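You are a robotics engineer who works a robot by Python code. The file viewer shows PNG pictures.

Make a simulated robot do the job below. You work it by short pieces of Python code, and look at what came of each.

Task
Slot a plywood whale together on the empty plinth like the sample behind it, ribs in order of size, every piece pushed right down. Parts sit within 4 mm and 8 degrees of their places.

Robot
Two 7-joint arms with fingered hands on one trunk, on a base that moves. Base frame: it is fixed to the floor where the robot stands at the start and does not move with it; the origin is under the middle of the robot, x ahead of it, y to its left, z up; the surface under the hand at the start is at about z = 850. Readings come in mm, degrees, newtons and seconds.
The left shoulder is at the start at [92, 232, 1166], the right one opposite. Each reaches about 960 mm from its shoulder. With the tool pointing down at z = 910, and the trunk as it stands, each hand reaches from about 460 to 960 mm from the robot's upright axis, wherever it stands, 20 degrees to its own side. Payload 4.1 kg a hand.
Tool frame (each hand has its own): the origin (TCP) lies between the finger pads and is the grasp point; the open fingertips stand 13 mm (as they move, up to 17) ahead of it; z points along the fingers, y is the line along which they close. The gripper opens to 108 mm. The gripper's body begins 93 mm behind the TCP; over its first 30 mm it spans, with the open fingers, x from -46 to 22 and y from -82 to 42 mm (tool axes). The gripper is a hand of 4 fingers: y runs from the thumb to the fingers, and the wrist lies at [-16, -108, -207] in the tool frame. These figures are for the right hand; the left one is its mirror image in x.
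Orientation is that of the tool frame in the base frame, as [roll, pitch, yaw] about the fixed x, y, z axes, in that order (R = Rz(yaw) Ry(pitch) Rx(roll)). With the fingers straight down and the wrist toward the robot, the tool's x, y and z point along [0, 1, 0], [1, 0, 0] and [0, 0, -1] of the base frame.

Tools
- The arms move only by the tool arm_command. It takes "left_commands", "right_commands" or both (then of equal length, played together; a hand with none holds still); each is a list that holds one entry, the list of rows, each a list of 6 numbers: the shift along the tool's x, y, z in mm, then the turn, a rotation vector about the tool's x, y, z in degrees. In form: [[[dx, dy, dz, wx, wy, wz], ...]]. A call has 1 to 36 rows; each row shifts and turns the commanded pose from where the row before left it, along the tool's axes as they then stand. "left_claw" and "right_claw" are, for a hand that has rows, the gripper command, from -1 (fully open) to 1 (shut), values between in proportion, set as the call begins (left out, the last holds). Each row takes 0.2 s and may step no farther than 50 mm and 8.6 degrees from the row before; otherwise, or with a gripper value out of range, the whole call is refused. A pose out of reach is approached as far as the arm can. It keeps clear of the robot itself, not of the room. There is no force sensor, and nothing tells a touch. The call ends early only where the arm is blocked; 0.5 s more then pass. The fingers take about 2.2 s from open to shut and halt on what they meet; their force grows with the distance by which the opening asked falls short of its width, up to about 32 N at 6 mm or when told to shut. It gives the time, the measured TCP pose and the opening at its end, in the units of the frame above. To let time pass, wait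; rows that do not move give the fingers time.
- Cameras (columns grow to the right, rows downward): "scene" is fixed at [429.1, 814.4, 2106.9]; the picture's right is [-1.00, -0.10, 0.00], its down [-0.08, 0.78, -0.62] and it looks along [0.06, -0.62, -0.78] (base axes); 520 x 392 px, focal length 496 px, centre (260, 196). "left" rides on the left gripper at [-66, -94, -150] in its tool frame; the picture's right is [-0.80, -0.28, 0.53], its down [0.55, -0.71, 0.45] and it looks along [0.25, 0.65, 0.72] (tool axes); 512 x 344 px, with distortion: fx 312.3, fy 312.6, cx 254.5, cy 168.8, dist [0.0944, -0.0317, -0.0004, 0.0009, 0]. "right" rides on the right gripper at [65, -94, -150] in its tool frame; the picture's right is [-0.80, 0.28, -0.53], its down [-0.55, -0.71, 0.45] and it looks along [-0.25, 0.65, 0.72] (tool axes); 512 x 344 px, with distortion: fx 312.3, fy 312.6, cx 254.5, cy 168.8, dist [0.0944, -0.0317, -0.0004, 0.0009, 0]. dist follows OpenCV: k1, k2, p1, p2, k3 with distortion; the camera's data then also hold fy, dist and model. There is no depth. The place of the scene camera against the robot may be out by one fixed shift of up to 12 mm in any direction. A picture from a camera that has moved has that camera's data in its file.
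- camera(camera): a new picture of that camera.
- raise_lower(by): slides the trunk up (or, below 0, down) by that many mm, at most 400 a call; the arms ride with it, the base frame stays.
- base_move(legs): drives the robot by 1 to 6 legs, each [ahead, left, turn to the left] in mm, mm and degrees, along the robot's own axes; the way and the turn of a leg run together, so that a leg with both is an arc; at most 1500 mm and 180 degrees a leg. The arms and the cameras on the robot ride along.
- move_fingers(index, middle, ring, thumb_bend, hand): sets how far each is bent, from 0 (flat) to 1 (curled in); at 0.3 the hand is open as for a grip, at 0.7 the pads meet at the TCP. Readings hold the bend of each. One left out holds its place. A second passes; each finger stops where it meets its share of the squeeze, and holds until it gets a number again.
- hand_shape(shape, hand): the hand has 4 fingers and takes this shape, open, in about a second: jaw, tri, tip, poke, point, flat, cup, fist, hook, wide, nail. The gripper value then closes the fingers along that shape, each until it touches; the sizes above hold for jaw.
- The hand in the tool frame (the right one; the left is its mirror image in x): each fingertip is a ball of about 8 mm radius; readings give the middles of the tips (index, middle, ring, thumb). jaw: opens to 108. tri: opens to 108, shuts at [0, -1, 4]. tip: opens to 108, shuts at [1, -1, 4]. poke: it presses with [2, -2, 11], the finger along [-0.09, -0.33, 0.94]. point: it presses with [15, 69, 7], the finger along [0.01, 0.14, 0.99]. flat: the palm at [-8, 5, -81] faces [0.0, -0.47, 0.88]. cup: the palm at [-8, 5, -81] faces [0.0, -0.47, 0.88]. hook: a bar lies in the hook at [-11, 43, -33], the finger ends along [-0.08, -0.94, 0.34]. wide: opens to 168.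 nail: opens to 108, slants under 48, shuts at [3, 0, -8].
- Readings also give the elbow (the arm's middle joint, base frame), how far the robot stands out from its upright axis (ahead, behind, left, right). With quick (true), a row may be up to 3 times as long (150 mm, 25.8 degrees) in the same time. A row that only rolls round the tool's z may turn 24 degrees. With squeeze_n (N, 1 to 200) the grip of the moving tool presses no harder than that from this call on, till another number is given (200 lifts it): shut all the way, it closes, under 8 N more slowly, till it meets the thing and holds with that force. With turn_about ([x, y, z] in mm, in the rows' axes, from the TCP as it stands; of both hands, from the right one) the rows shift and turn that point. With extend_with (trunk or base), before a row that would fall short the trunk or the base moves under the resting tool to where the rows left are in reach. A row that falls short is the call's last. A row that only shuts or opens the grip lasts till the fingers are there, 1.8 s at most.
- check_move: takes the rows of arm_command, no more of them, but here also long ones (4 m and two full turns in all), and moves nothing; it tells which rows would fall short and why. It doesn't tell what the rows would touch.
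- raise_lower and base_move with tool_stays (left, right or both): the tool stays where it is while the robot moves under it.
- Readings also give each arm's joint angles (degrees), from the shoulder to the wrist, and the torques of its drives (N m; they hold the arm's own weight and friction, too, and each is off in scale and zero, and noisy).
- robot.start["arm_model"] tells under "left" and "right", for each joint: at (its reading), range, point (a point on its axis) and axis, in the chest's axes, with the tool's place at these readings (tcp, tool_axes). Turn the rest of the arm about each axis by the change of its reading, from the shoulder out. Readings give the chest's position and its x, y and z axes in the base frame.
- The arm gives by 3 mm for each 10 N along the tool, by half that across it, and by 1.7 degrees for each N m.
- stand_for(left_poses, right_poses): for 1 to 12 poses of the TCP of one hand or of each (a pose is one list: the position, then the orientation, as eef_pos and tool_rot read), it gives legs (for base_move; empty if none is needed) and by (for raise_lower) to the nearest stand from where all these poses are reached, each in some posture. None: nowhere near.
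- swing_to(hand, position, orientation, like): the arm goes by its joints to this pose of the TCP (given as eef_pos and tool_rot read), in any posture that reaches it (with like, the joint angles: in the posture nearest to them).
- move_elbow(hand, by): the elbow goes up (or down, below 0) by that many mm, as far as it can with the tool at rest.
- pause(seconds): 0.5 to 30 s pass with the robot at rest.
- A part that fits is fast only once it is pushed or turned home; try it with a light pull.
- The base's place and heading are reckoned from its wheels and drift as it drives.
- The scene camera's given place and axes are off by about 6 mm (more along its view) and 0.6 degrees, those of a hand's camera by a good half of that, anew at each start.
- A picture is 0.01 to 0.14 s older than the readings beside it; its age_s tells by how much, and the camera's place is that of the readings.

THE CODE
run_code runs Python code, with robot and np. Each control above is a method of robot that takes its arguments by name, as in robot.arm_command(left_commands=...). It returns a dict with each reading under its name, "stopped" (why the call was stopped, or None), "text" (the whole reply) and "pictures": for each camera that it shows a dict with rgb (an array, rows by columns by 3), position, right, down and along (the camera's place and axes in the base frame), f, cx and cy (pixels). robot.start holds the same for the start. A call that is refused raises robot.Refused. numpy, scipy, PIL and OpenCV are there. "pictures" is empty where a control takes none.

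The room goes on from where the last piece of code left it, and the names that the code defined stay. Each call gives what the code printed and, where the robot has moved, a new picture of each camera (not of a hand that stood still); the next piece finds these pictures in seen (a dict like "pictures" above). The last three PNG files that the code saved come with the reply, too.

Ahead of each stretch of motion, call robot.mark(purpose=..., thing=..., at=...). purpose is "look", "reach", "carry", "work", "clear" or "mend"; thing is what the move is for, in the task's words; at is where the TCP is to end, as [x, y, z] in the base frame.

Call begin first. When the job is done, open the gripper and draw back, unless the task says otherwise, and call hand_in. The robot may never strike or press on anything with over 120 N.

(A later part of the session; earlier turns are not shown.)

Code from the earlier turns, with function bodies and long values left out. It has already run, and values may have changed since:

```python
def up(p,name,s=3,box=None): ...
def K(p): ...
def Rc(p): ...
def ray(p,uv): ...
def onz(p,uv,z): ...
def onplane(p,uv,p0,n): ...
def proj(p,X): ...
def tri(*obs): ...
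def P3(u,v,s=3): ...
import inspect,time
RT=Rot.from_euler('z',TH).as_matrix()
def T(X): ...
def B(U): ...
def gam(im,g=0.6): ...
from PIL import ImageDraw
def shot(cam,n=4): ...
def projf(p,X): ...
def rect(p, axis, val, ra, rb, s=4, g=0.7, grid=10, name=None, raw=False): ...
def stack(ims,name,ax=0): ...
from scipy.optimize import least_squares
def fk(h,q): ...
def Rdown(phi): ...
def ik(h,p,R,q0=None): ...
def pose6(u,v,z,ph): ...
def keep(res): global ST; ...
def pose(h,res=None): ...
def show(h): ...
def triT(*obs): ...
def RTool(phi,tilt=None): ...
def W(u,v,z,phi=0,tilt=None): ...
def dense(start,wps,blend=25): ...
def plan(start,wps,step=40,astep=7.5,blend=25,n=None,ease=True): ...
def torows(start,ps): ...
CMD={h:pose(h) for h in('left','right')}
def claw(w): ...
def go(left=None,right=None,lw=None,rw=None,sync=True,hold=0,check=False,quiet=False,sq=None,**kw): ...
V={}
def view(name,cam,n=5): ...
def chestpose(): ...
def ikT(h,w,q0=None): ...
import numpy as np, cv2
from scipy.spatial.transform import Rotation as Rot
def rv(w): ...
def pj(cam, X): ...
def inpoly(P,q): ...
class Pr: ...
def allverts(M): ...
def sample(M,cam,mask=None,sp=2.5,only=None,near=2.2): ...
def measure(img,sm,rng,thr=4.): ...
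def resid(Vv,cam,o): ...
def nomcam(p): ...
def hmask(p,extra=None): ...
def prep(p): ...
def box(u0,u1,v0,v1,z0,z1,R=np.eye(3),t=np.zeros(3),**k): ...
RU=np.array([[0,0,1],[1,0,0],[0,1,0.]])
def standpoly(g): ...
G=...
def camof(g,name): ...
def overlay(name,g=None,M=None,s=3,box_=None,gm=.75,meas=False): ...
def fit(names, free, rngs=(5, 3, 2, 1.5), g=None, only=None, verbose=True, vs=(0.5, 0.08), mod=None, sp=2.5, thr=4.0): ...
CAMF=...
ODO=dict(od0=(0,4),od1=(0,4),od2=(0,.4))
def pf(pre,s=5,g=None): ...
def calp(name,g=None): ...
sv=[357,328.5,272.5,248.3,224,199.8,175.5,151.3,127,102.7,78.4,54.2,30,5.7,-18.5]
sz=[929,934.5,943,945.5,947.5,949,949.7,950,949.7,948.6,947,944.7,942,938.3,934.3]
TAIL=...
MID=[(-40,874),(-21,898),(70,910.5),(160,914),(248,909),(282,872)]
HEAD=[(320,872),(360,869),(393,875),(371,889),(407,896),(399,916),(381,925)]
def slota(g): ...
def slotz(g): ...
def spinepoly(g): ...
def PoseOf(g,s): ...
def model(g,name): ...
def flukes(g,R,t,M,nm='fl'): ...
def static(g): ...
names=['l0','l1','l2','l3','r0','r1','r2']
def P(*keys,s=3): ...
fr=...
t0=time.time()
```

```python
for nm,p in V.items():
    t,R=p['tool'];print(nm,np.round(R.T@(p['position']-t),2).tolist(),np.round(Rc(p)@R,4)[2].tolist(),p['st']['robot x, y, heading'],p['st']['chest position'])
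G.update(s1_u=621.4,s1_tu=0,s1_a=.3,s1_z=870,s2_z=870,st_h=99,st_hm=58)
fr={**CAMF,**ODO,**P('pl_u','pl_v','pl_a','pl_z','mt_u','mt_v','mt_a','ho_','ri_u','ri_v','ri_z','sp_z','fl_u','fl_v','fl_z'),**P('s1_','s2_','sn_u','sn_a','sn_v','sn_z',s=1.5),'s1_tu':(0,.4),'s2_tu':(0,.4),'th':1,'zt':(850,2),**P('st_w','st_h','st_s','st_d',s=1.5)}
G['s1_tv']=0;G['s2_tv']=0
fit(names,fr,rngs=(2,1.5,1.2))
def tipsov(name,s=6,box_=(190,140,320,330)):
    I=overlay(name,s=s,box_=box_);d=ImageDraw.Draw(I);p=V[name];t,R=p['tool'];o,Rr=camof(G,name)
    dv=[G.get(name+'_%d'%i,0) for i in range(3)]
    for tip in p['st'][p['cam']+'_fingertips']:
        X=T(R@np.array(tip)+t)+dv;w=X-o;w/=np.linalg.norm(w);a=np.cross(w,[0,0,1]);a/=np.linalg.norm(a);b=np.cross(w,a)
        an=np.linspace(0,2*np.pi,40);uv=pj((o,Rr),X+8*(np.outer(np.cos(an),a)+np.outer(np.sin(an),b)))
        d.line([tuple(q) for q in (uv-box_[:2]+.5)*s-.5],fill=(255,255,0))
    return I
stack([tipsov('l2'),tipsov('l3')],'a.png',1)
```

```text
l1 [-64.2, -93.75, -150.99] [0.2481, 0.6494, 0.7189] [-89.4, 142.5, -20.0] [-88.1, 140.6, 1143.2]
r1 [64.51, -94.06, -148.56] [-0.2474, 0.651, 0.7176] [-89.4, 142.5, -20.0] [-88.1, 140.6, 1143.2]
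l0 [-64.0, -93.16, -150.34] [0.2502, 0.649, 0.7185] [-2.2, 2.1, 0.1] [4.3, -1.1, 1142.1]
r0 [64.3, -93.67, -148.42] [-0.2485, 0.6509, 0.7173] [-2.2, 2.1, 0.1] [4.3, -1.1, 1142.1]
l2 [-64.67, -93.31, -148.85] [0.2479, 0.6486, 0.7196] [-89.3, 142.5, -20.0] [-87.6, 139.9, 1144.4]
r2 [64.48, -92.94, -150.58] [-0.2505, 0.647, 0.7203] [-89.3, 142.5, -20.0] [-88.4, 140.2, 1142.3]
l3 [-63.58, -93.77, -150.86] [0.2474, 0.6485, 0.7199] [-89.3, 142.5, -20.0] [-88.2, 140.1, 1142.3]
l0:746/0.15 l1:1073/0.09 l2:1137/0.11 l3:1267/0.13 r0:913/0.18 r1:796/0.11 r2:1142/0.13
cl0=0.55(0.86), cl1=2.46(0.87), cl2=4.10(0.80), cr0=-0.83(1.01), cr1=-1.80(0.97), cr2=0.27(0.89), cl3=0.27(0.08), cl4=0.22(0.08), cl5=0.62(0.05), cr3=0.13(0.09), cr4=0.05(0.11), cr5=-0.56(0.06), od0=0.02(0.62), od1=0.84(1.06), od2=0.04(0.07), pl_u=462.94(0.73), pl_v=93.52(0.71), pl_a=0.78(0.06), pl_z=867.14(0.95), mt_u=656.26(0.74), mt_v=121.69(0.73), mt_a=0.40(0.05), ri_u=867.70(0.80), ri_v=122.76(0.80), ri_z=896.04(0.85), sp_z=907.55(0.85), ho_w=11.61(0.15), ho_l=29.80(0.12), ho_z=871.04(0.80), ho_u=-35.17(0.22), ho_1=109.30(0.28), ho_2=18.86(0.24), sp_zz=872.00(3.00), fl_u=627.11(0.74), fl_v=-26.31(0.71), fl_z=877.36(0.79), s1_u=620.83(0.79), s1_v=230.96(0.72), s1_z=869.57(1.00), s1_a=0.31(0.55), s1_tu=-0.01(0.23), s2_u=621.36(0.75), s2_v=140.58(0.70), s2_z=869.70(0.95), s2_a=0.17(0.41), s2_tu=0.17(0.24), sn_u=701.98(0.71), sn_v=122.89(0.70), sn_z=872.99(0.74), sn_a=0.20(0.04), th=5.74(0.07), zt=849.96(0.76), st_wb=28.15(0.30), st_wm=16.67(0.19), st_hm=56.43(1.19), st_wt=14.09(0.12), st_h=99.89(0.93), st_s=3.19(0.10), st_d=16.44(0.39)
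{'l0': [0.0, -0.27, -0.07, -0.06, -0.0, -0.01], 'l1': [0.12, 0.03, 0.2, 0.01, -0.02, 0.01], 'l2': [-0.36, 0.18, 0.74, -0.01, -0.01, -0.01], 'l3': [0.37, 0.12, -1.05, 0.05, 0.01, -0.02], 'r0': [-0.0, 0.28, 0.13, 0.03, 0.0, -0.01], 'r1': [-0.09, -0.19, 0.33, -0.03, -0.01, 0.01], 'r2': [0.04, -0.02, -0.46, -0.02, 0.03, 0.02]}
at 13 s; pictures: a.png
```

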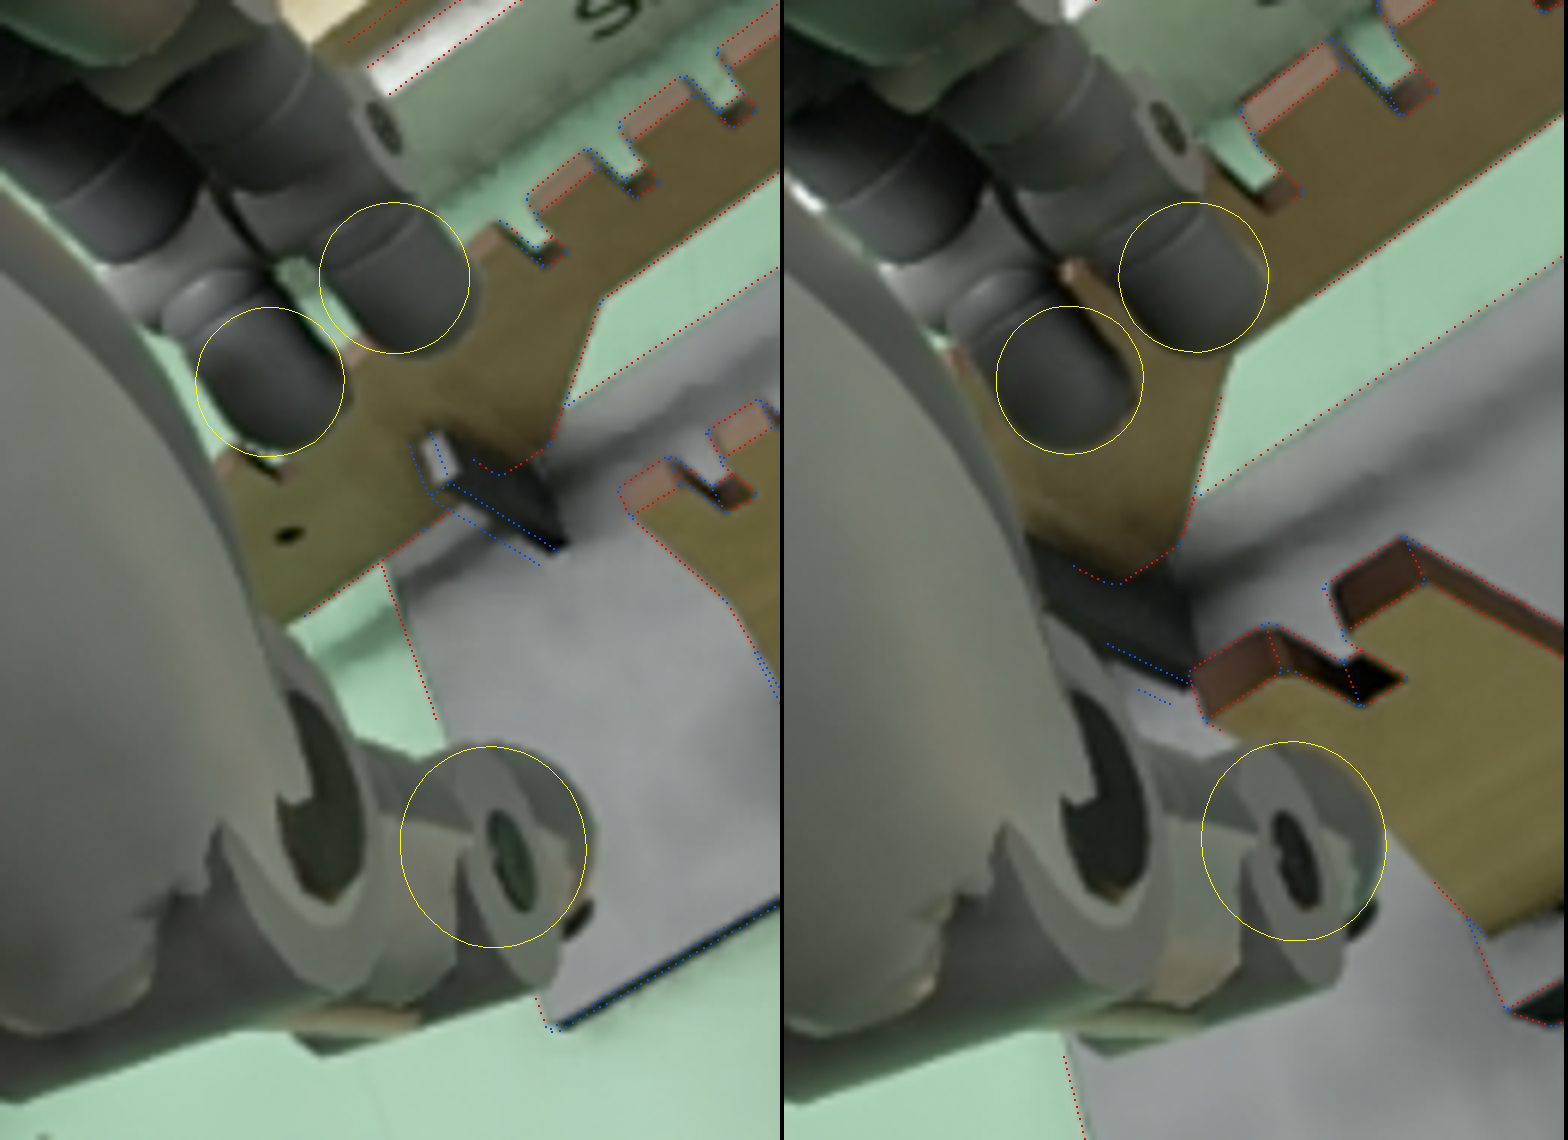

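```python
MOUNT={}
for h in('left','right'):
    vs_=[p for p in V.values() if p['cam']==h]
    MOUNT[h]=(np.mean([p['tool'][1].T@(p['position']-p['tool'][0]) for p in vs_],0),Rot.from_matrix([Rc(p)@p['tool'][1] for p in vs_]).mean().as_matrix())
def prep(p):
    p['img']=np.ascontiguousarray(np.array(p['rgb'],np.float32));p['mask']=hmask(p)
    mo,mR=MOUNT[p['cam']];t,R=p['tool']
    R2=Rot.from_matrix(Rc(p).T@mR).as_matrix();t2=p['position']-R2@mo
    p['tn']=(T((t+t2)/2),RT.T@Rot.from_matrix([R,R2]).mean().as_matrix());return p
for p in V.values(): prep(p)
def toolof(g,name):
    t,R=V[name]['tn'];d=[g.get(name+'_%d'%i,0) for i in range(6)]
    t=t+d[:3];R=rv(d[3:])@R
    if name in('l0','r0'):
        Ro=rv([0,0,g['od2']]);t=Ro@t+[g['od0'],g['od1'],0];R=Ro@R
    return t,R
def camof(g,name):
    h=V[name]['cam'];t,R=toolof(g,name);mo,mR=MOUNT[h];c=[g['c%s%d'%(h[0],i)] for i in range(6)]
    return t+R@(mo+mR.T@np.array(c[:3])),rv(c[3:]).T@mR@R.T
for n in V:
    for i in range(6): G[n+'_%d'%i]=0
fit(names,fr,rngs=(2,1.5,1.2))
def desc(t,R): return np.round(t,2).tolist(),'phi %.2f'%np.degrees(np.arctan2(R[1,1],R[0,1])),'tilt',np.round(np.degrees(R[:2,2]),2).tolist()
def setcmd(name):
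    t,R=toolof(G,name);h=V[name]['cam'];old=CMD[h];CMD[h]=(B(t),RT@R);print(h,'seen',*desc(t,R),'vs cmd',np.round(t-T(old[0]),2).tolist())
setcmd('l3')
go.__defaults__=(None,None,None,None,False,0,False,False,None)
go(left=[W(G['s1_u'],G['s1_v'],947,0.3)],step=20)
res=go(left=[],lw=0)
print(res['left_fingertips'],res['left_bend'],res['time'])
prep(view('l4','left'))
up(gam(V['l4']['rgb'],.75),'a.png',4,(150,100,450,344))
```

```text
l0:742/0.15 l1:1066/0.09 l2:1128/0.10 l3:1269/0.11 r0:913/0.18 r1:795/0.11 r2:1140/0.12
cl0=0.55(0.86), cl1=2.47(0.87), cl2=3.59(0.80), cr0=-0.31(1.01), cr1=-1.51(0.97), cr2=-0.19(0.89), cl3=0.30(0.08), cl4=0.22(0.08), cl5=0.61(0.05), cr3=0.14(0.09), cr4=0.05(0.11), cr5=-0.55(0.06), od0=0.16(0.62), od1=0.70(1.06), od2=0.09(0.07), pl_u=462.80(0.73), pl_v=93.22(0.71), pl_a=0.78(0.06), pl_z=867.66(0.95), mt_u=656.12(0.74), mt_v=121.35(0.73), mt_a=0.39(0.05), ri_u=867.54(0.80), ri_v=122.50(0.80), ri_z=896.64(0.85), sp_z=908.20(0.85), ho_w=11.59(0.15), ho_l=29.83(0.13), ho_z=871.58(0.80), ho_u=-35.18(0.22), ho_1=109.40(0.28), ho_2=18.94(0.24), sp_zz=872.00(3.00), fl_u=626.96(0.74), fl_v=-26.57(0.71), fl_z=877.91(0.79), s1_u=620.69(0.79), s1_v=230.72(0.72), s1_z=869.46(1.00), s1_a=0.37(0.55), s1_tu=-0.02(0.22), s2_u=621.31(0.75), s2_v=140.33(0.70), s2_z=869.50(0.95), s2_a=0.16(0.40), s2_tu=0.14(0.23), sn_u=701.86(0.71), sn_v=122.63(0.70), sn_z=873.48(0.74), sn_a=0.20(0.04), th=5.74(0.07), zt=850.53(0.76), st_wb=28.35(0.31), st_wm=16.85(0.18), st_hm=55.51(1.16), st_wt=14.06(0.12), st_h=100.46(0.93), st_s=3.19(0.10), st_d=16.40(0.39)
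{'l0': [0.01, -0.09, -0.02, -0.03, -0.0, -0.01], 'l1': [0.05, 0.06, 0.45, 0.02, -0.04, -0.01], 'l2': [-0.29, -0.1, 0.17, 0.0, 0.01, -0.03], 'l3': [0.28, 0.21, -0.76, 0.01, 0.01, 0.02], 'r0': [-0.0, 0.11, 0.01, 0.0, -0.01, 0.01], 'r1': [-0.0, 0.09, 0.26, -0.01, -0.03, 0.05], 'r2': [0.0, -0.15, -0.25, -0.0, 0.04, -0.04]}
left seen [622.85, 229.88, 992.85] phi -0.16 tilt [0.08, -0.05] vs cmd [-1.15, -1.62, 0.85]
left T [619.55, 230.71, 946.6] phi 0.40 zaxis [0.0018, -0.0017, -1.0] w 42.2 q [72.6, 45.7, -66.2, 98.3, 49.1, -76.8, 70.0] stop None
left T [619.62, 230.53, 946.9] phi 0.40 zaxis [0.0035, -0.0035, -1.0] w 0.8 q [72.6, 45.8, -66.1, 98.4, 49.0, -76.8, 70.1] stop None
[[-7.8, 5.5, 4.7], [10.0, 4.9, 3.1], [27.0, -8.2, -65.5], [-0.9, -10.8, 2.5]] [0.7, 0.71, 0.99, 0.67] 16.3
at 16 s; pictures: scene, left, a.png
```

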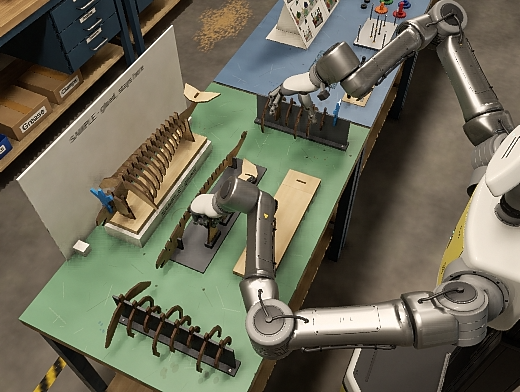

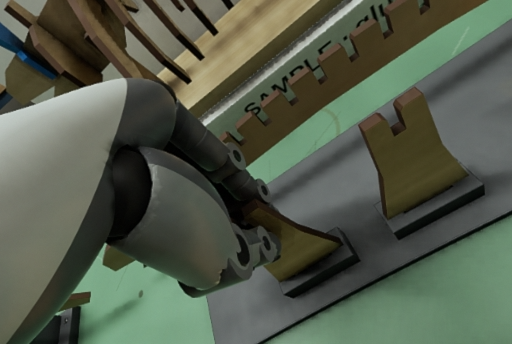

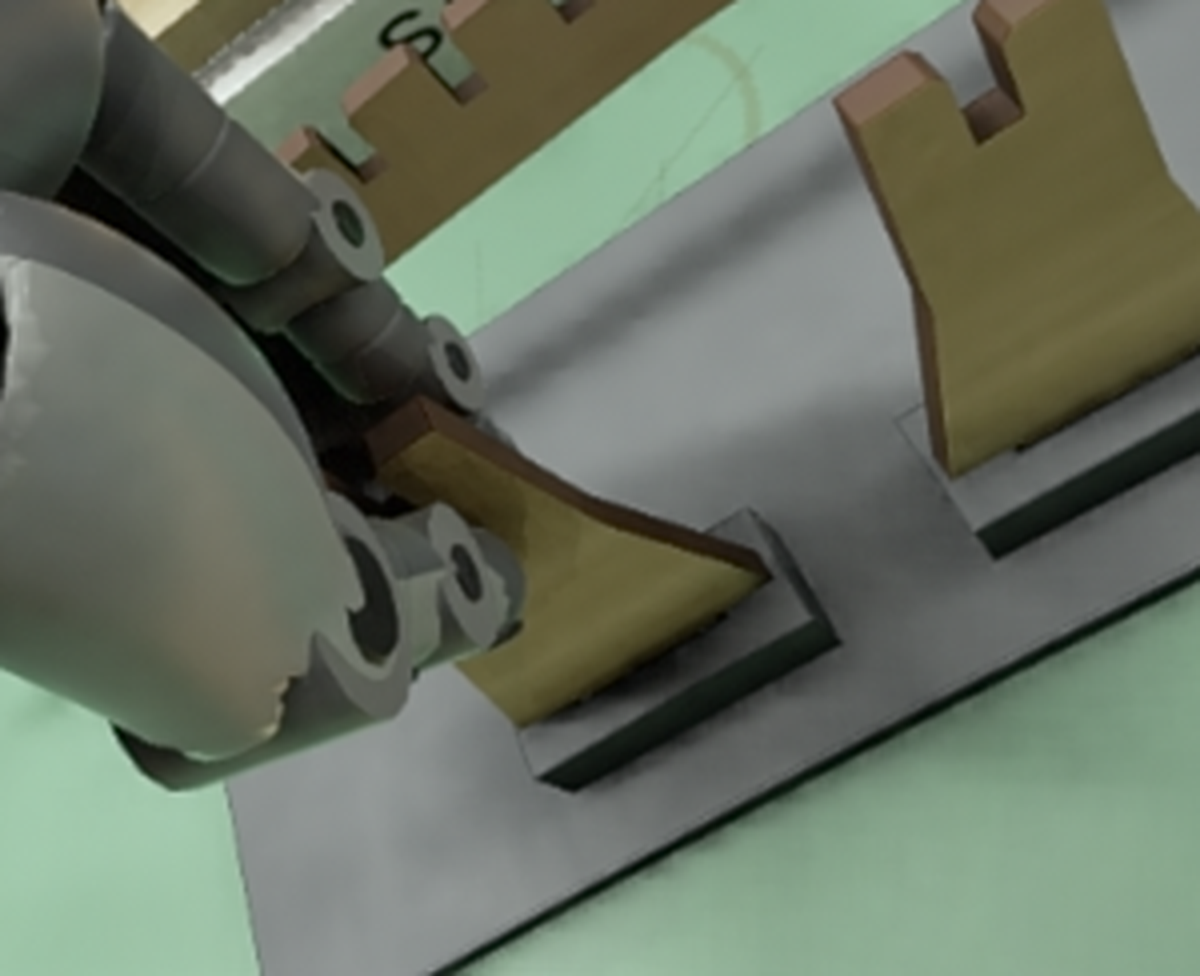

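```python
g4=dict(G)
fit(['l4'],{'s1_u':2,'s1_v':1,'s1_z':1,'s1_a':2,'s1_tu':3,'s1_tv':1},rngs=(4,3,2,1.5),g=g4)
print(desc(*toolof(g4,'l4')))
def plslot(k,g=None):
    g=g or G;return rv([0,0,g['pl_a']])@[g['pl_su'],g['pl_s%d'%k],0]+[g['pl_u'],g['pl_v'],g['pl_z']]
print(plslot(1),plslot(2))
s1=plslot(1)
robot.mark(purpose='carry',thing='head stand',at=B([s1[0],s1[1],945]).tolist())
u0,v0,z0=T(CMD['left'][0])
go(left=[W(u0,v0,z0+22,.3)],step=10)
prep(view('l5','left'))
go(left=[W(u0,v0,z0+45,.3),W(s1[0],s1[1]-2,1000,-89.2),W(s1[0],s1[1]-2,975,-89.2)],blend=15)
print(ST['left_fingertips'])
prep(view('l6','left'))
up(gam(V['l5']['rgb'],.75),'a.png',4,(150,100,450,344));up(gam(V['l6']['rgb'],.75),'b.png',3)
```

```text
l4:1117/0.15
s1_u=620.16(1.06), s1_v=230.91(0.69), s1_z=869.70(0.90), s1_a=1.52(1.10), s1_tu=-1.13(1.14), s1_tv=0.22(0.72)
{'l4': [0.02, 0.41, -0.23, 0.0, -0.02, -0.0]}
([619.4, 230.72, 946.7], 'phi 0.36', 'tilt', [0.25, -0.14])
[460.2 268.9 867.7] [465.  -82.3 867.7]
left T [619.37, 230.65, 967.8] phi 0.50 zaxis [0.0, -0.0017, -1.0] w 0.4 q [75.1, 46.6, -66.2, 98.4, 51.7, -77.6, 69.7] stop None
left T [461.02, 266.02, 973.0] phi -89.10 zaxis [-0.0035, -0.0018, -1.0] w 0.0 q [66.6, 63.1, -51.5, 109.7, 109.3, -68.1, -31.7] stop None
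[[-9.2, 5.2, 4.2], [9.7, 5.2, 3.8], [26.7, -3.7, -70.9], [-1.4, -11.0, 2.2]]
at 22 s; pictures: scene, left, a.png, b.png
```

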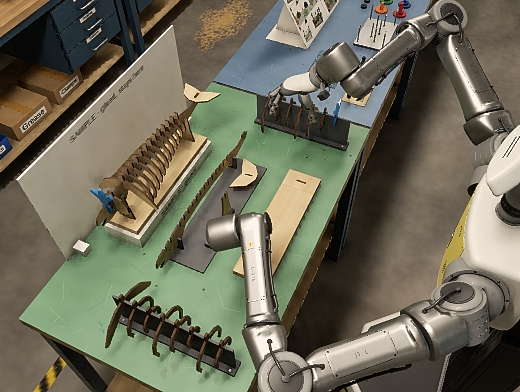

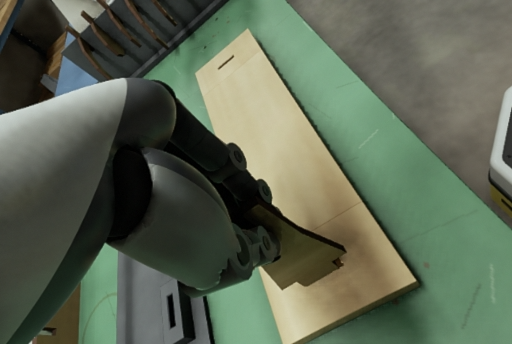

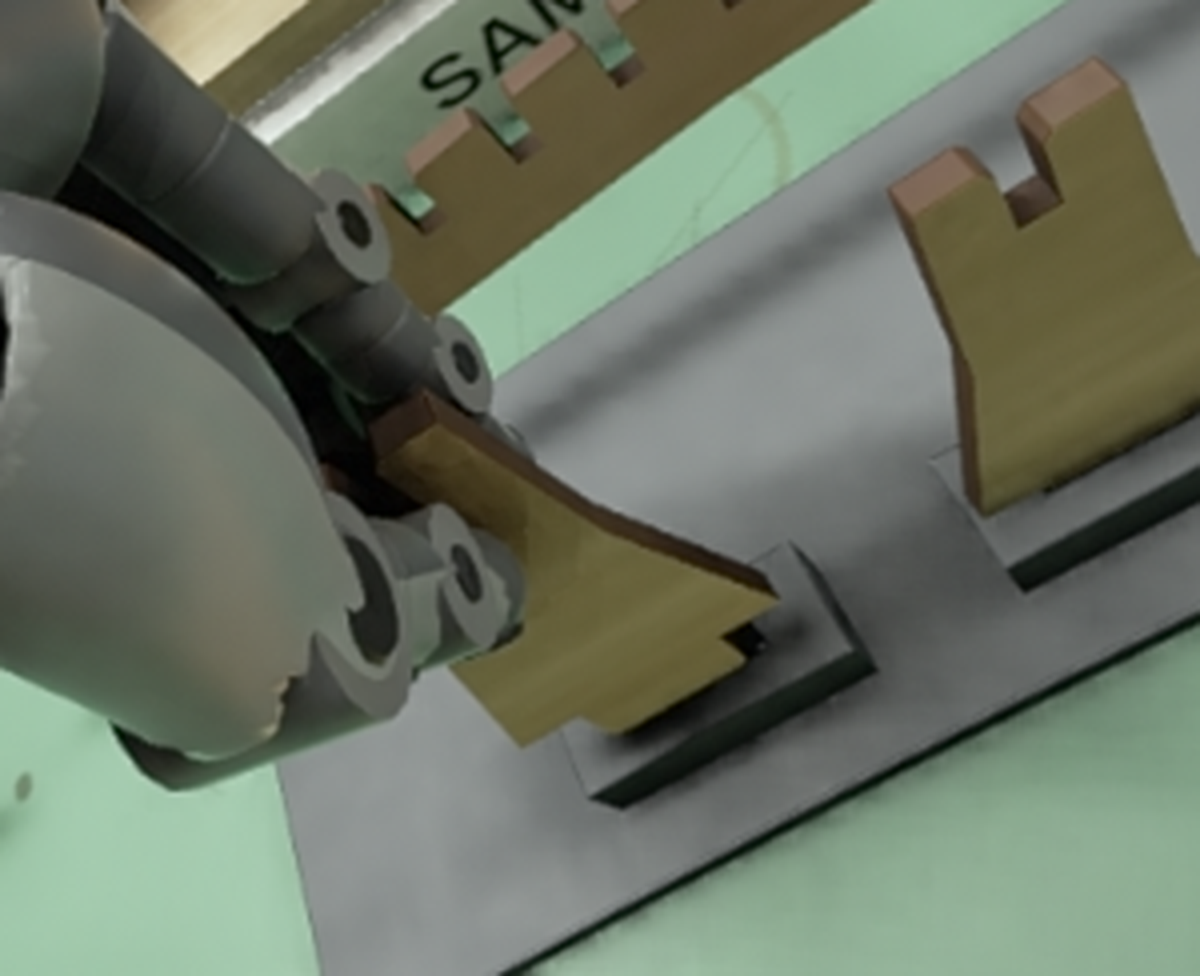

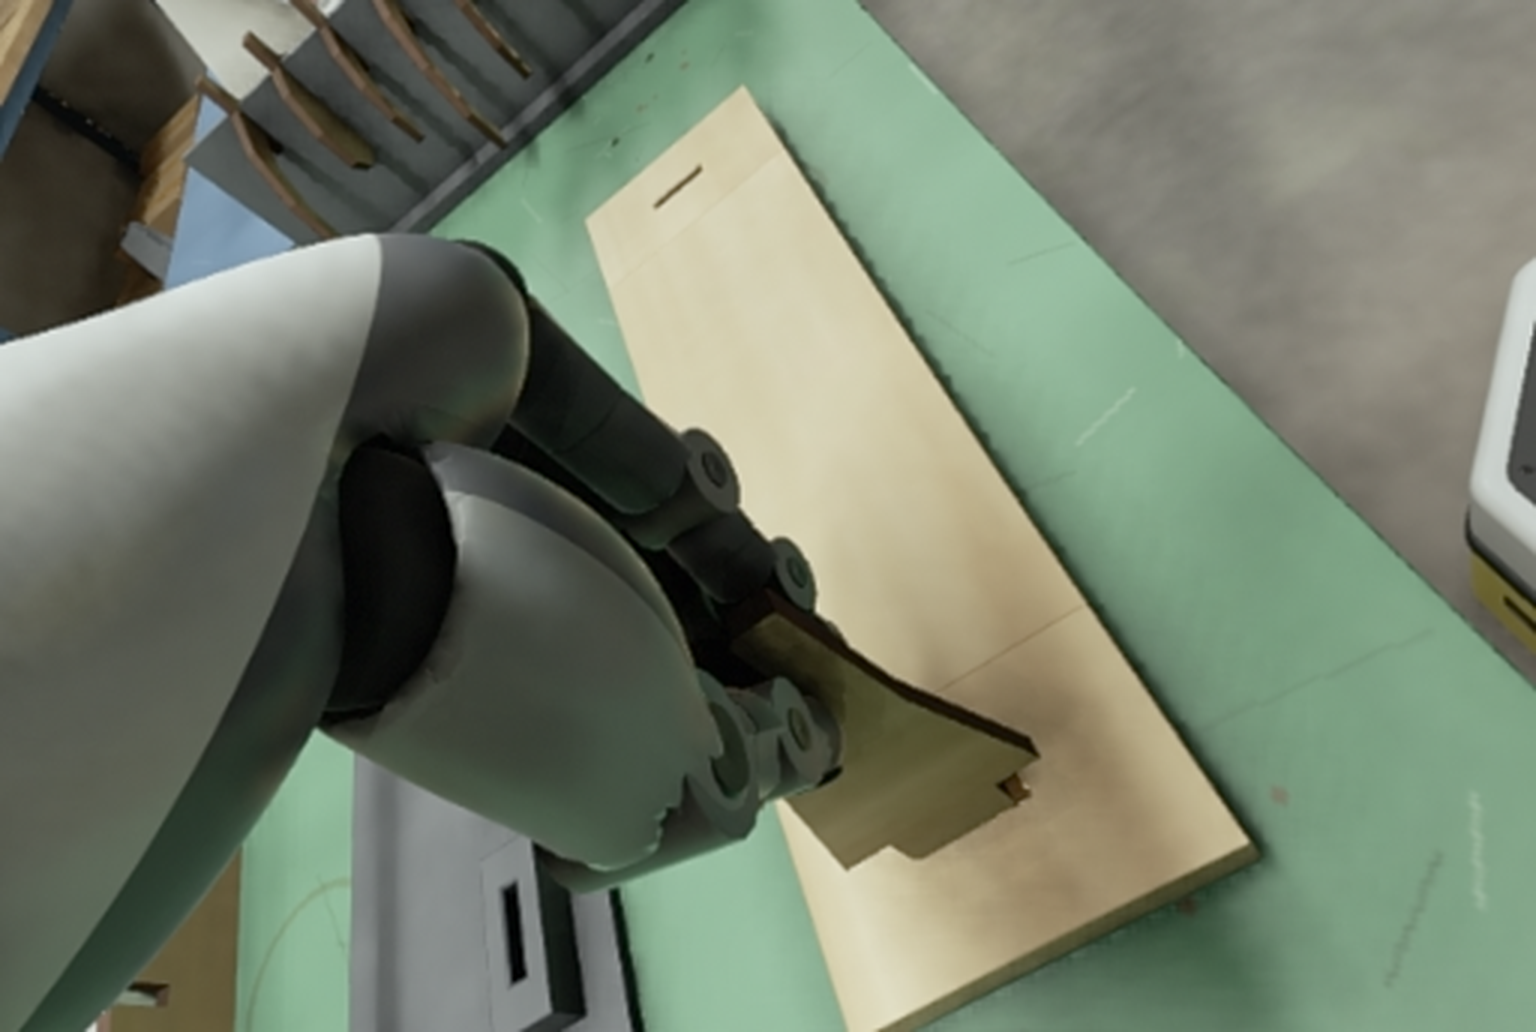

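```python
def standpoly(g):
    H=[(g['st_ten']-g['st_tc'],-g['st_tl']),(g['st_ten'],-g['st_tl']+3),(g['st_ten'],0),(g['st_wb'],0),(g['st_wm'],g['st_hm']),(g['st_wt'],g['st_h']),(g['st_s']+g['st_c'],g['st_h']),(g['st_s'],g['st_h']-2.5),(g['st_s'],g['st_h']-g['st_d'])]
    return H+[(-a,b) for a,b in H[::-1]]
G.update(st_tc=1.2,st_tl=11)
def PoseOf(g,s,name=None):
    if name is not None: s=V[name].get('ov',{}).get(s,s)
    if s is None: return None,None
    R,t=rv([g.get(s+'_tv',0),g.get(s+'_tu',0),0])@rv([0,0,g[s+'_a']]),np.array([g[s+'_u'],g[s+'_v'],g[s+'_z']])
    return R,t
def setpose(g,s,R,t):
    z=R[:,2];ax=np.cross([0,0,1],z);n=np.linalg.norm(ax);w=np.degrees(ax/max(n,1e-12)*np.arctan2(n,z[2]));Y=rv(w).T@R
    g.update({s+'_u':t[0],s+'_v':t[1],s+'_z':t[2],s+'_tv':w[0],s+'_tu':w[1],s+'_a':np.degrees(np.arctan2(Y[1,0],Y[0,0]))})
def pfree(s,p=3,a=4): return {s+'_u':p,s+'_v':p,s+'_z':p,s+'_a':a,s+'_tu':a,s+'_tv':a}
def model(g,name):
    M=static(g)
    for k in'12':
        R,t=PoseOf(g,'s'+k,name)
        if R is not None: M['st'+k]=Pr(standpoly(g),g['th'],R@RU,t)
    R,t=PoseOf(g,'sn',name);M['sn']=Pr(spinepoly(g),g['th'],R@RU,t)
    R,t=PoseOf(g,'sn')
    for s in(1,-1): M['fk%d'%s]=box(-g['fk_w'],g['fk_w'],s*g['sh_fk']-3,s*g['sh_fk']+3,-20,g['fk_z']-872,R,t,use=False)
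    R,t=PoseOf(g,'fl',name);flukes(g,R,t,M)
    return M
def inhand(g,s,name):
    t,R=toolof(g,name);Ro,to=PoseOf(g,s);return R.T@Ro,R.T@(to-t)
def fromhand(g,s,name,rel):
    t,R=toolof(g,name);setpose(g,s,R@rel[0],R@rel[1]+t)
rel=inhand(g4,'s1','l4');print(rel[1])
Rx=rv([6,0,0]);c=np.array([0,-2,3.]);rel2=(Rx@rel[0],Rx@(rel[1]-c)+c);print(rel2[1])
for n,s in(('l5','h5'),('l6','h6')):
    V[n]['ov']={'s1':s};fromhand(G,s,n,rel2)
    fit([n],{**pfree(s,1.5,3),**({'st_tl':2,'st_ten':1,'st_tc':1} if n=='l5' else {})},rngs=(5,4,3,2,1.5));r_=inhand(G,s,n);print(r_[1],np.round(r_[0],3));rel2=r_
overlay('l5',s=5,box_=(220,170,400,320)).save('a.png');overlay('l6',s=3).save('b.png')
```

```text
[ 0.4  0.4 77. ]
[ 0.4 -7.3 76.8]
l5:1204/0.14
h5_u=612.46(0.55), h5_v=230.11(0.47), h5_z=891.50(1.13), h5_a=3.06(0.93), h5_tu=5.07(1.44), h5_tv=-0.91(0.89), st_tl=12.06(1.28), st_ten=14.92(0.60), st_tc=1.23(0.95)
{'l5': [0.28, 0.13, 0.15, 0.01, -0.04, -0.04]}
[-0.9 -7.6 76.3] [[ 0.   1.   0. ]
 [ 1.  -0.   0.1]
 [ 0.1  0.  -1. ]]
l6:481/0.10
h6_u=460.16(0.43), h6_v=275.10(0.46), h6_z=896.47(1.05), h6_a=-87.95(0.67), h6_tu=-0.59(0.58), h6_tv=3.95(1.00)
{'l6': [-0.76, 1.87, -0.38, 0.05, 0.01, 0.08]}
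[ 0.7 -6.2 76.2] [[ 0.   1.  -0. ]
 [ 1.  -0.   0.1]
 [ 0.1 -0.  -1. ]]
at 22 s; pictures: a.png, b.png
```

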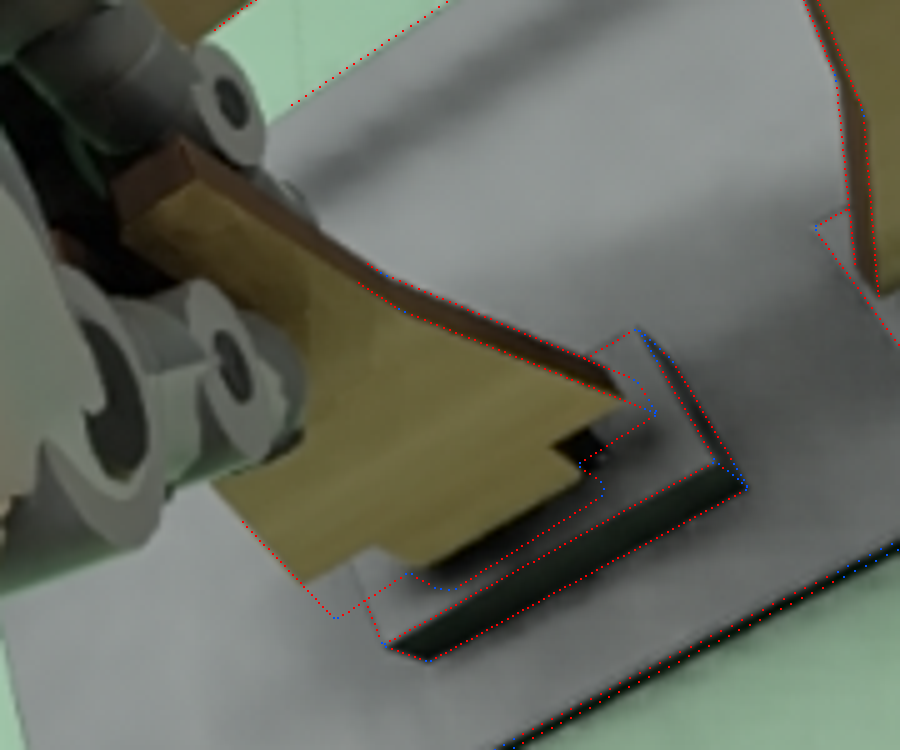

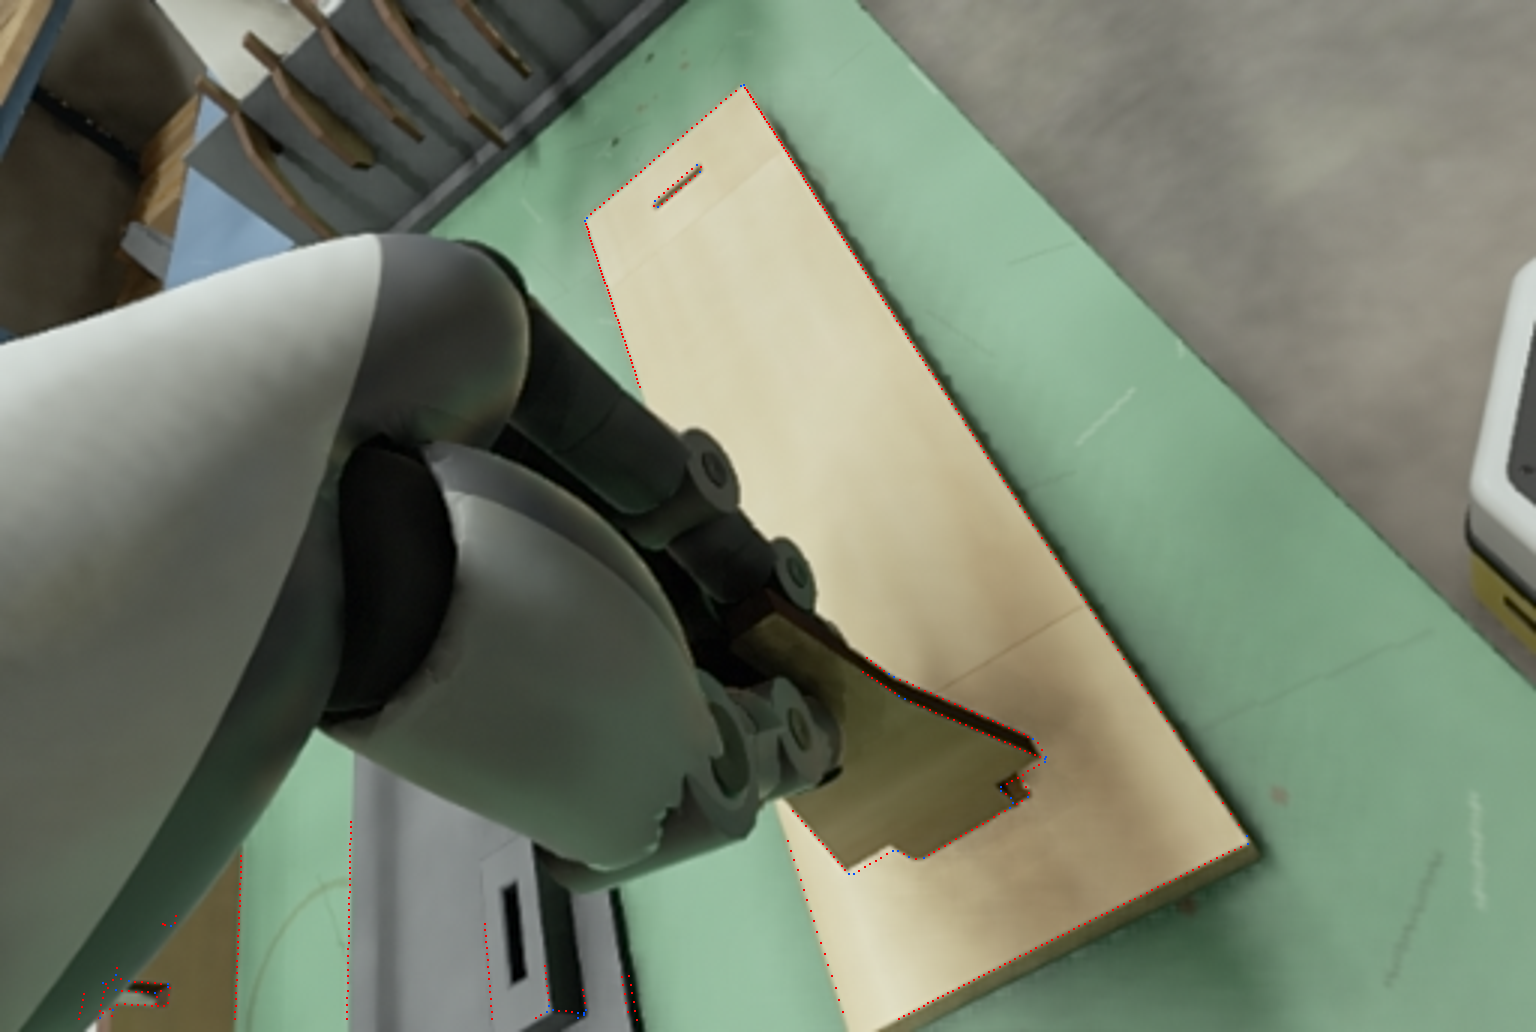

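```python
_sample=sample
THL=np.array([(0,335),(370,225),(490,235),(535,290),(530,420),(500,450),(600,505),(670,590),(705,668),(735,683),(790,672),(830,708),(850,750),(843,785),(768,813),(750,845),(575,900),(510,828),(325,730),(40,1032),(0,1032)])/3.
FIL=np.array([(520,275),(690,425),(725,435),(748,478),(747,512),(772,533),(805,540),(822,580),(820,610),(845,630),(850,660),(800,700),(690,680),(480,450)])/3.
def closedmask(p):
    a,b=THL.copy(),FIL.copy()
    if p['cam']=='right':
        for q in(a,b): q[:,0]=509.5-q[:,0]+RSH[0];q[:,1]+=RSH[1]
        a[[0,-1],0]=512
    m=np.zeros((344,512),np.uint8);cv2.fillPoly(m,[a.round().astype(np.int32)],1);p['mask2']=m>0
    cv2.fillPoly(m,[b.round().astype(np.int32)],1);p['mask']=m>0
RSH=[0,8]
def sampleV(M,cam,p,**k):
    if 'mask2' not in p: return _sample(M,cam,p['mask'],**k)
    sm=_sample(M,cam,p['mask2'],**k);uv=sm['uv'].round().astype(int)
    ok=~p['mask'][uv[:,1],uv[:,0]]|np.array([n.startswith(p.get('held','~')) for n in sm['N']],bool)
    return {a:b[ok] for a,b in sm.items()}
class MaskRef:
    pass
def sample(M,cam,mask=None,**k):
    for p in V.values():
        if p.get('mask') is mask: return sampleV(M,cam,p,**k)
    return _sample(M,cam,mask,**k)
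for n in('l4','l5','l6'): closedmask(V[n]);V[n]['held']='st1'
for k in('u','v','z','a','tu','tv'): G['h4_'+k]=g4['s1_'+k]
V['l4']['ov']={'s1':'h4'}
def fitpts(name,s,local,px,g=None,sg=(2,4)):
    g=g or G;ks=list(pfree(s));x0=np.array([g[k] for k in ks]);cm=camof(g,name)
    def f(x):
        g.update(dict(zip(ks,x)));R,t=PoseOf(g,s);return np.r_[(pj(cm,np.array(local)@R.T+t)-px).ravel()/.5,(x-x0)/np.r_[[sg[0]]*3,[sg[1]]*3]]
    r_=least_squares(f,x0);f(r_.x);print('pt resid',np.round(r_.fun[:-6]*.5,1).tolist())
def PX(pts,s,o): return (np.array(pts)+.5)/s-.5+o
fromhand(G,'h5','l5',rel)
e=-2.9
fitpts('l5','h5',[(e,-28.3,0),(e,28.3,0),(e,-15,0),(e,15,0),(e,-14,100),(-e,-14,100)],PX([(625,398),(305,582),(553,446),(373,545),(195,178),(184,140)],5,(220,170)))
print(inhand(G,'h5','l5')[1]);fromhand(G,'h6','l6',inhand(G,'h5','l5'))
_static=static
def static(g):
    M=_static(g);M['pl'].sides='tbv';return M
names=['l0','l1','l2','l3','l4','l5','l6','r0','r1','r2']
fr={**CAMF,**ODO,**P('pl_','mt_u','mt_v','mt_a','mt_w','mt_l','ho_','ri_u','ri_v','ri_z','sp_z','fl_u','fl_v','fl_z'),**P('s1_','s2_','sn_u','sn_a','sn_v','sn_z',s=1.5),'s1_tu':(0,.3),'s2_tu':(0,.3),'s1_tv':(0,.3),'s2_tv':(0,.3),'th':1,'zt':(850,2),**P('st_',s=1.5),**pfree('h4'),**pfree('h5'),**pfree('h6')}
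fit(names,fr,rngs=(4,3,2,1.5,1.2),vs=(.45,.06))
for n in'456':
    r_=inhand(G,'h'+n,'l'+n);print(r_[1],np.round(r_[0],3).tolist())
overlay('l5',s=5,box_=(220,170,400,320)).save('a.png');overlay('l6',s=3).save('b.png')
```

```text
pt resid [0.5, 0.4, -0.2, 0.4, -1.0, -0.3, 0.7, -0.6, 0.6, 0.4, -0.6, -0.5]
[ 2.  -1.6 77.7]
l0:721/0.15 l1:1065/0.10 l2:1146/0.09 l3:1285/0.11 l4:1201/0.12 l5:1311/0.12 l6:550/0.12 r0:962/0.18 r1:753/0.11 r2:1164/0.11
cl0=1.28(0.53), cl1=2.66(0.55), cl2=3.60(0.60), cr0=-0.17(0.94), cr1=-1.10(0.78), cr2=-0.37(0.78), cl3=0.35(0.05), cl4=0.27(0.05), cl5=0.60(0.04), cr3=0.09(0.08), cr4=0.09(0.10), cr5=-0.54(0.05), od0=-0.15(0.51), od1=0.22(0.92), od2=0.12(0.06), pl_u=462.43(0.38), pl_v=92.27(0.41), pl_a=0.71(0.05), pl_w=54.97(0.16), pl_l=210.48(0.25), pl_z=868.69(0.80), pl_su=-0.32(0.36), pl_s1=175.32(0.44), pl_s2=-175.19(0.32), pl_sw=3.48(0.17), pl_sl=15.54(0.33), mt_u=655.85(0.40), mt_v=120.42(0.41), mt_a=0.41(0.05), mt_w=62.74(0.15), mt_l=219.52(0.19), ri_u=866.72(0.49), ri_v=122.02(0.60), ri_z=896.70(0.78), sp_z=916.40(0.77), ho_w=11.62(0.10), ho_l=29.86(0.08), ho_z=870.98(0.75), ho_u=-35.08(0.17), ho_1=109.40(0.19), ho_2=18.87(0.21), sp_zz=872.00(3.00), fl_u=626.39(0.42), fl_v=-27.45(0.41), fl_z=877.96(0.78), s1_u=620.37(0.53), s1_v=229.75(0.45), s1_z=869.15(0.93), s1_a=0.38(0.54), s1_tu=-0.03(0.21), s2_u=620.91(0.45), s2_v=139.45(0.39), s2_z=869.16(0.79), s2_a=0.33(0.31), s2_tu=0.15(0.19), sn_u=701.36(0.36), sn_v=121.73(0.38), sn_z=873.36(0.71), sn_a=0.20(0.03), s1_tv=-0.01(0.18), s2_tv=-0.00(0.09), th=5.79(0.05), zt=849.73(0.75), st_wb=28.42(0.20), st_wm=17.01(0.11), st_hm=54.30(0.90), st_wt=14.03(0.07), st_h=100.46(0.79), st_s=3.20(0.07), st_c=0.59(0.15), st_d=16.42(0.24), st_ten=15.18(0.27), st_tl=15.87(0.62), st_tc=1.14(1.24), h4_u=620.47(1.51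), h4_v=230.36(1.07), h4_z=870.14(1.76), h4_a=0.95(1.01), h4_tu=-2.00(0.68), h4_tv=0.77(0.49), h5_u=617.58(0.70), h5_v=232.12(0.60), h5_z=890.38(1.41), h5_a=0.90(0.49), h5_tu=0.79(0.32), h5_tv=1.75(0.21), h6_u=461.37(0.62), h6_v=271.53(0.71), h6_z=894.62(1.48), h6_a=-87.92(0.53), h6_tu=-1.28(0.22), h6_tv=2.78(0.35)
{'l0': [-0.02, -0.07, -0.02, -0.01, 0.0, -0.01], 'l1': [0.1, 0.13, 0.37, 0.02, -0.03, -0.01], 'l2': [-0.36, -0.15, 0.25, 0.0, 0.03, -0.03], 'l3': [0.3, 0.03, -0.76, 0.0, 0.03, 0.01], 'l4': [-0.05, 0.21, -0.08, 0.01, 0.0, 0.0], 'l5': [0.27, -0.07, 0.2, -0.0, -0.01, -0.03], 'l6': [-0.06, 0.21, -0.11, -0.03, 0.02, 0.06], 'r0': [0.02, 0.07, 0.09, 0.01, -0.01, 0.0], 'r1': [0.0, 0.2, 0.21, -0.0, -0.02, 0.03], 'r2': [-0.03, -0.24, -0.28, -0.02, 0.03, -0.03]}
[ 0.   0.8 76.7] [[0.01, 1.0, -0.016], [0.999, -0.01, -0.031], [-0.031, -0.015, -0.999]]
[ 1.3 -2.4 77.5] [[0.009, 0.999, -0.032], [1.0, -0.009, 0.015], [0.014, -0.032, -0.999]]
[ 1.2 -4.4 78.4] [[0.02, 0.999, -0.027], [0.999, -0.018, 0.051], [0.051, -0.028, -0.998]]
at 22 s; pictures: a.png, b.png
```

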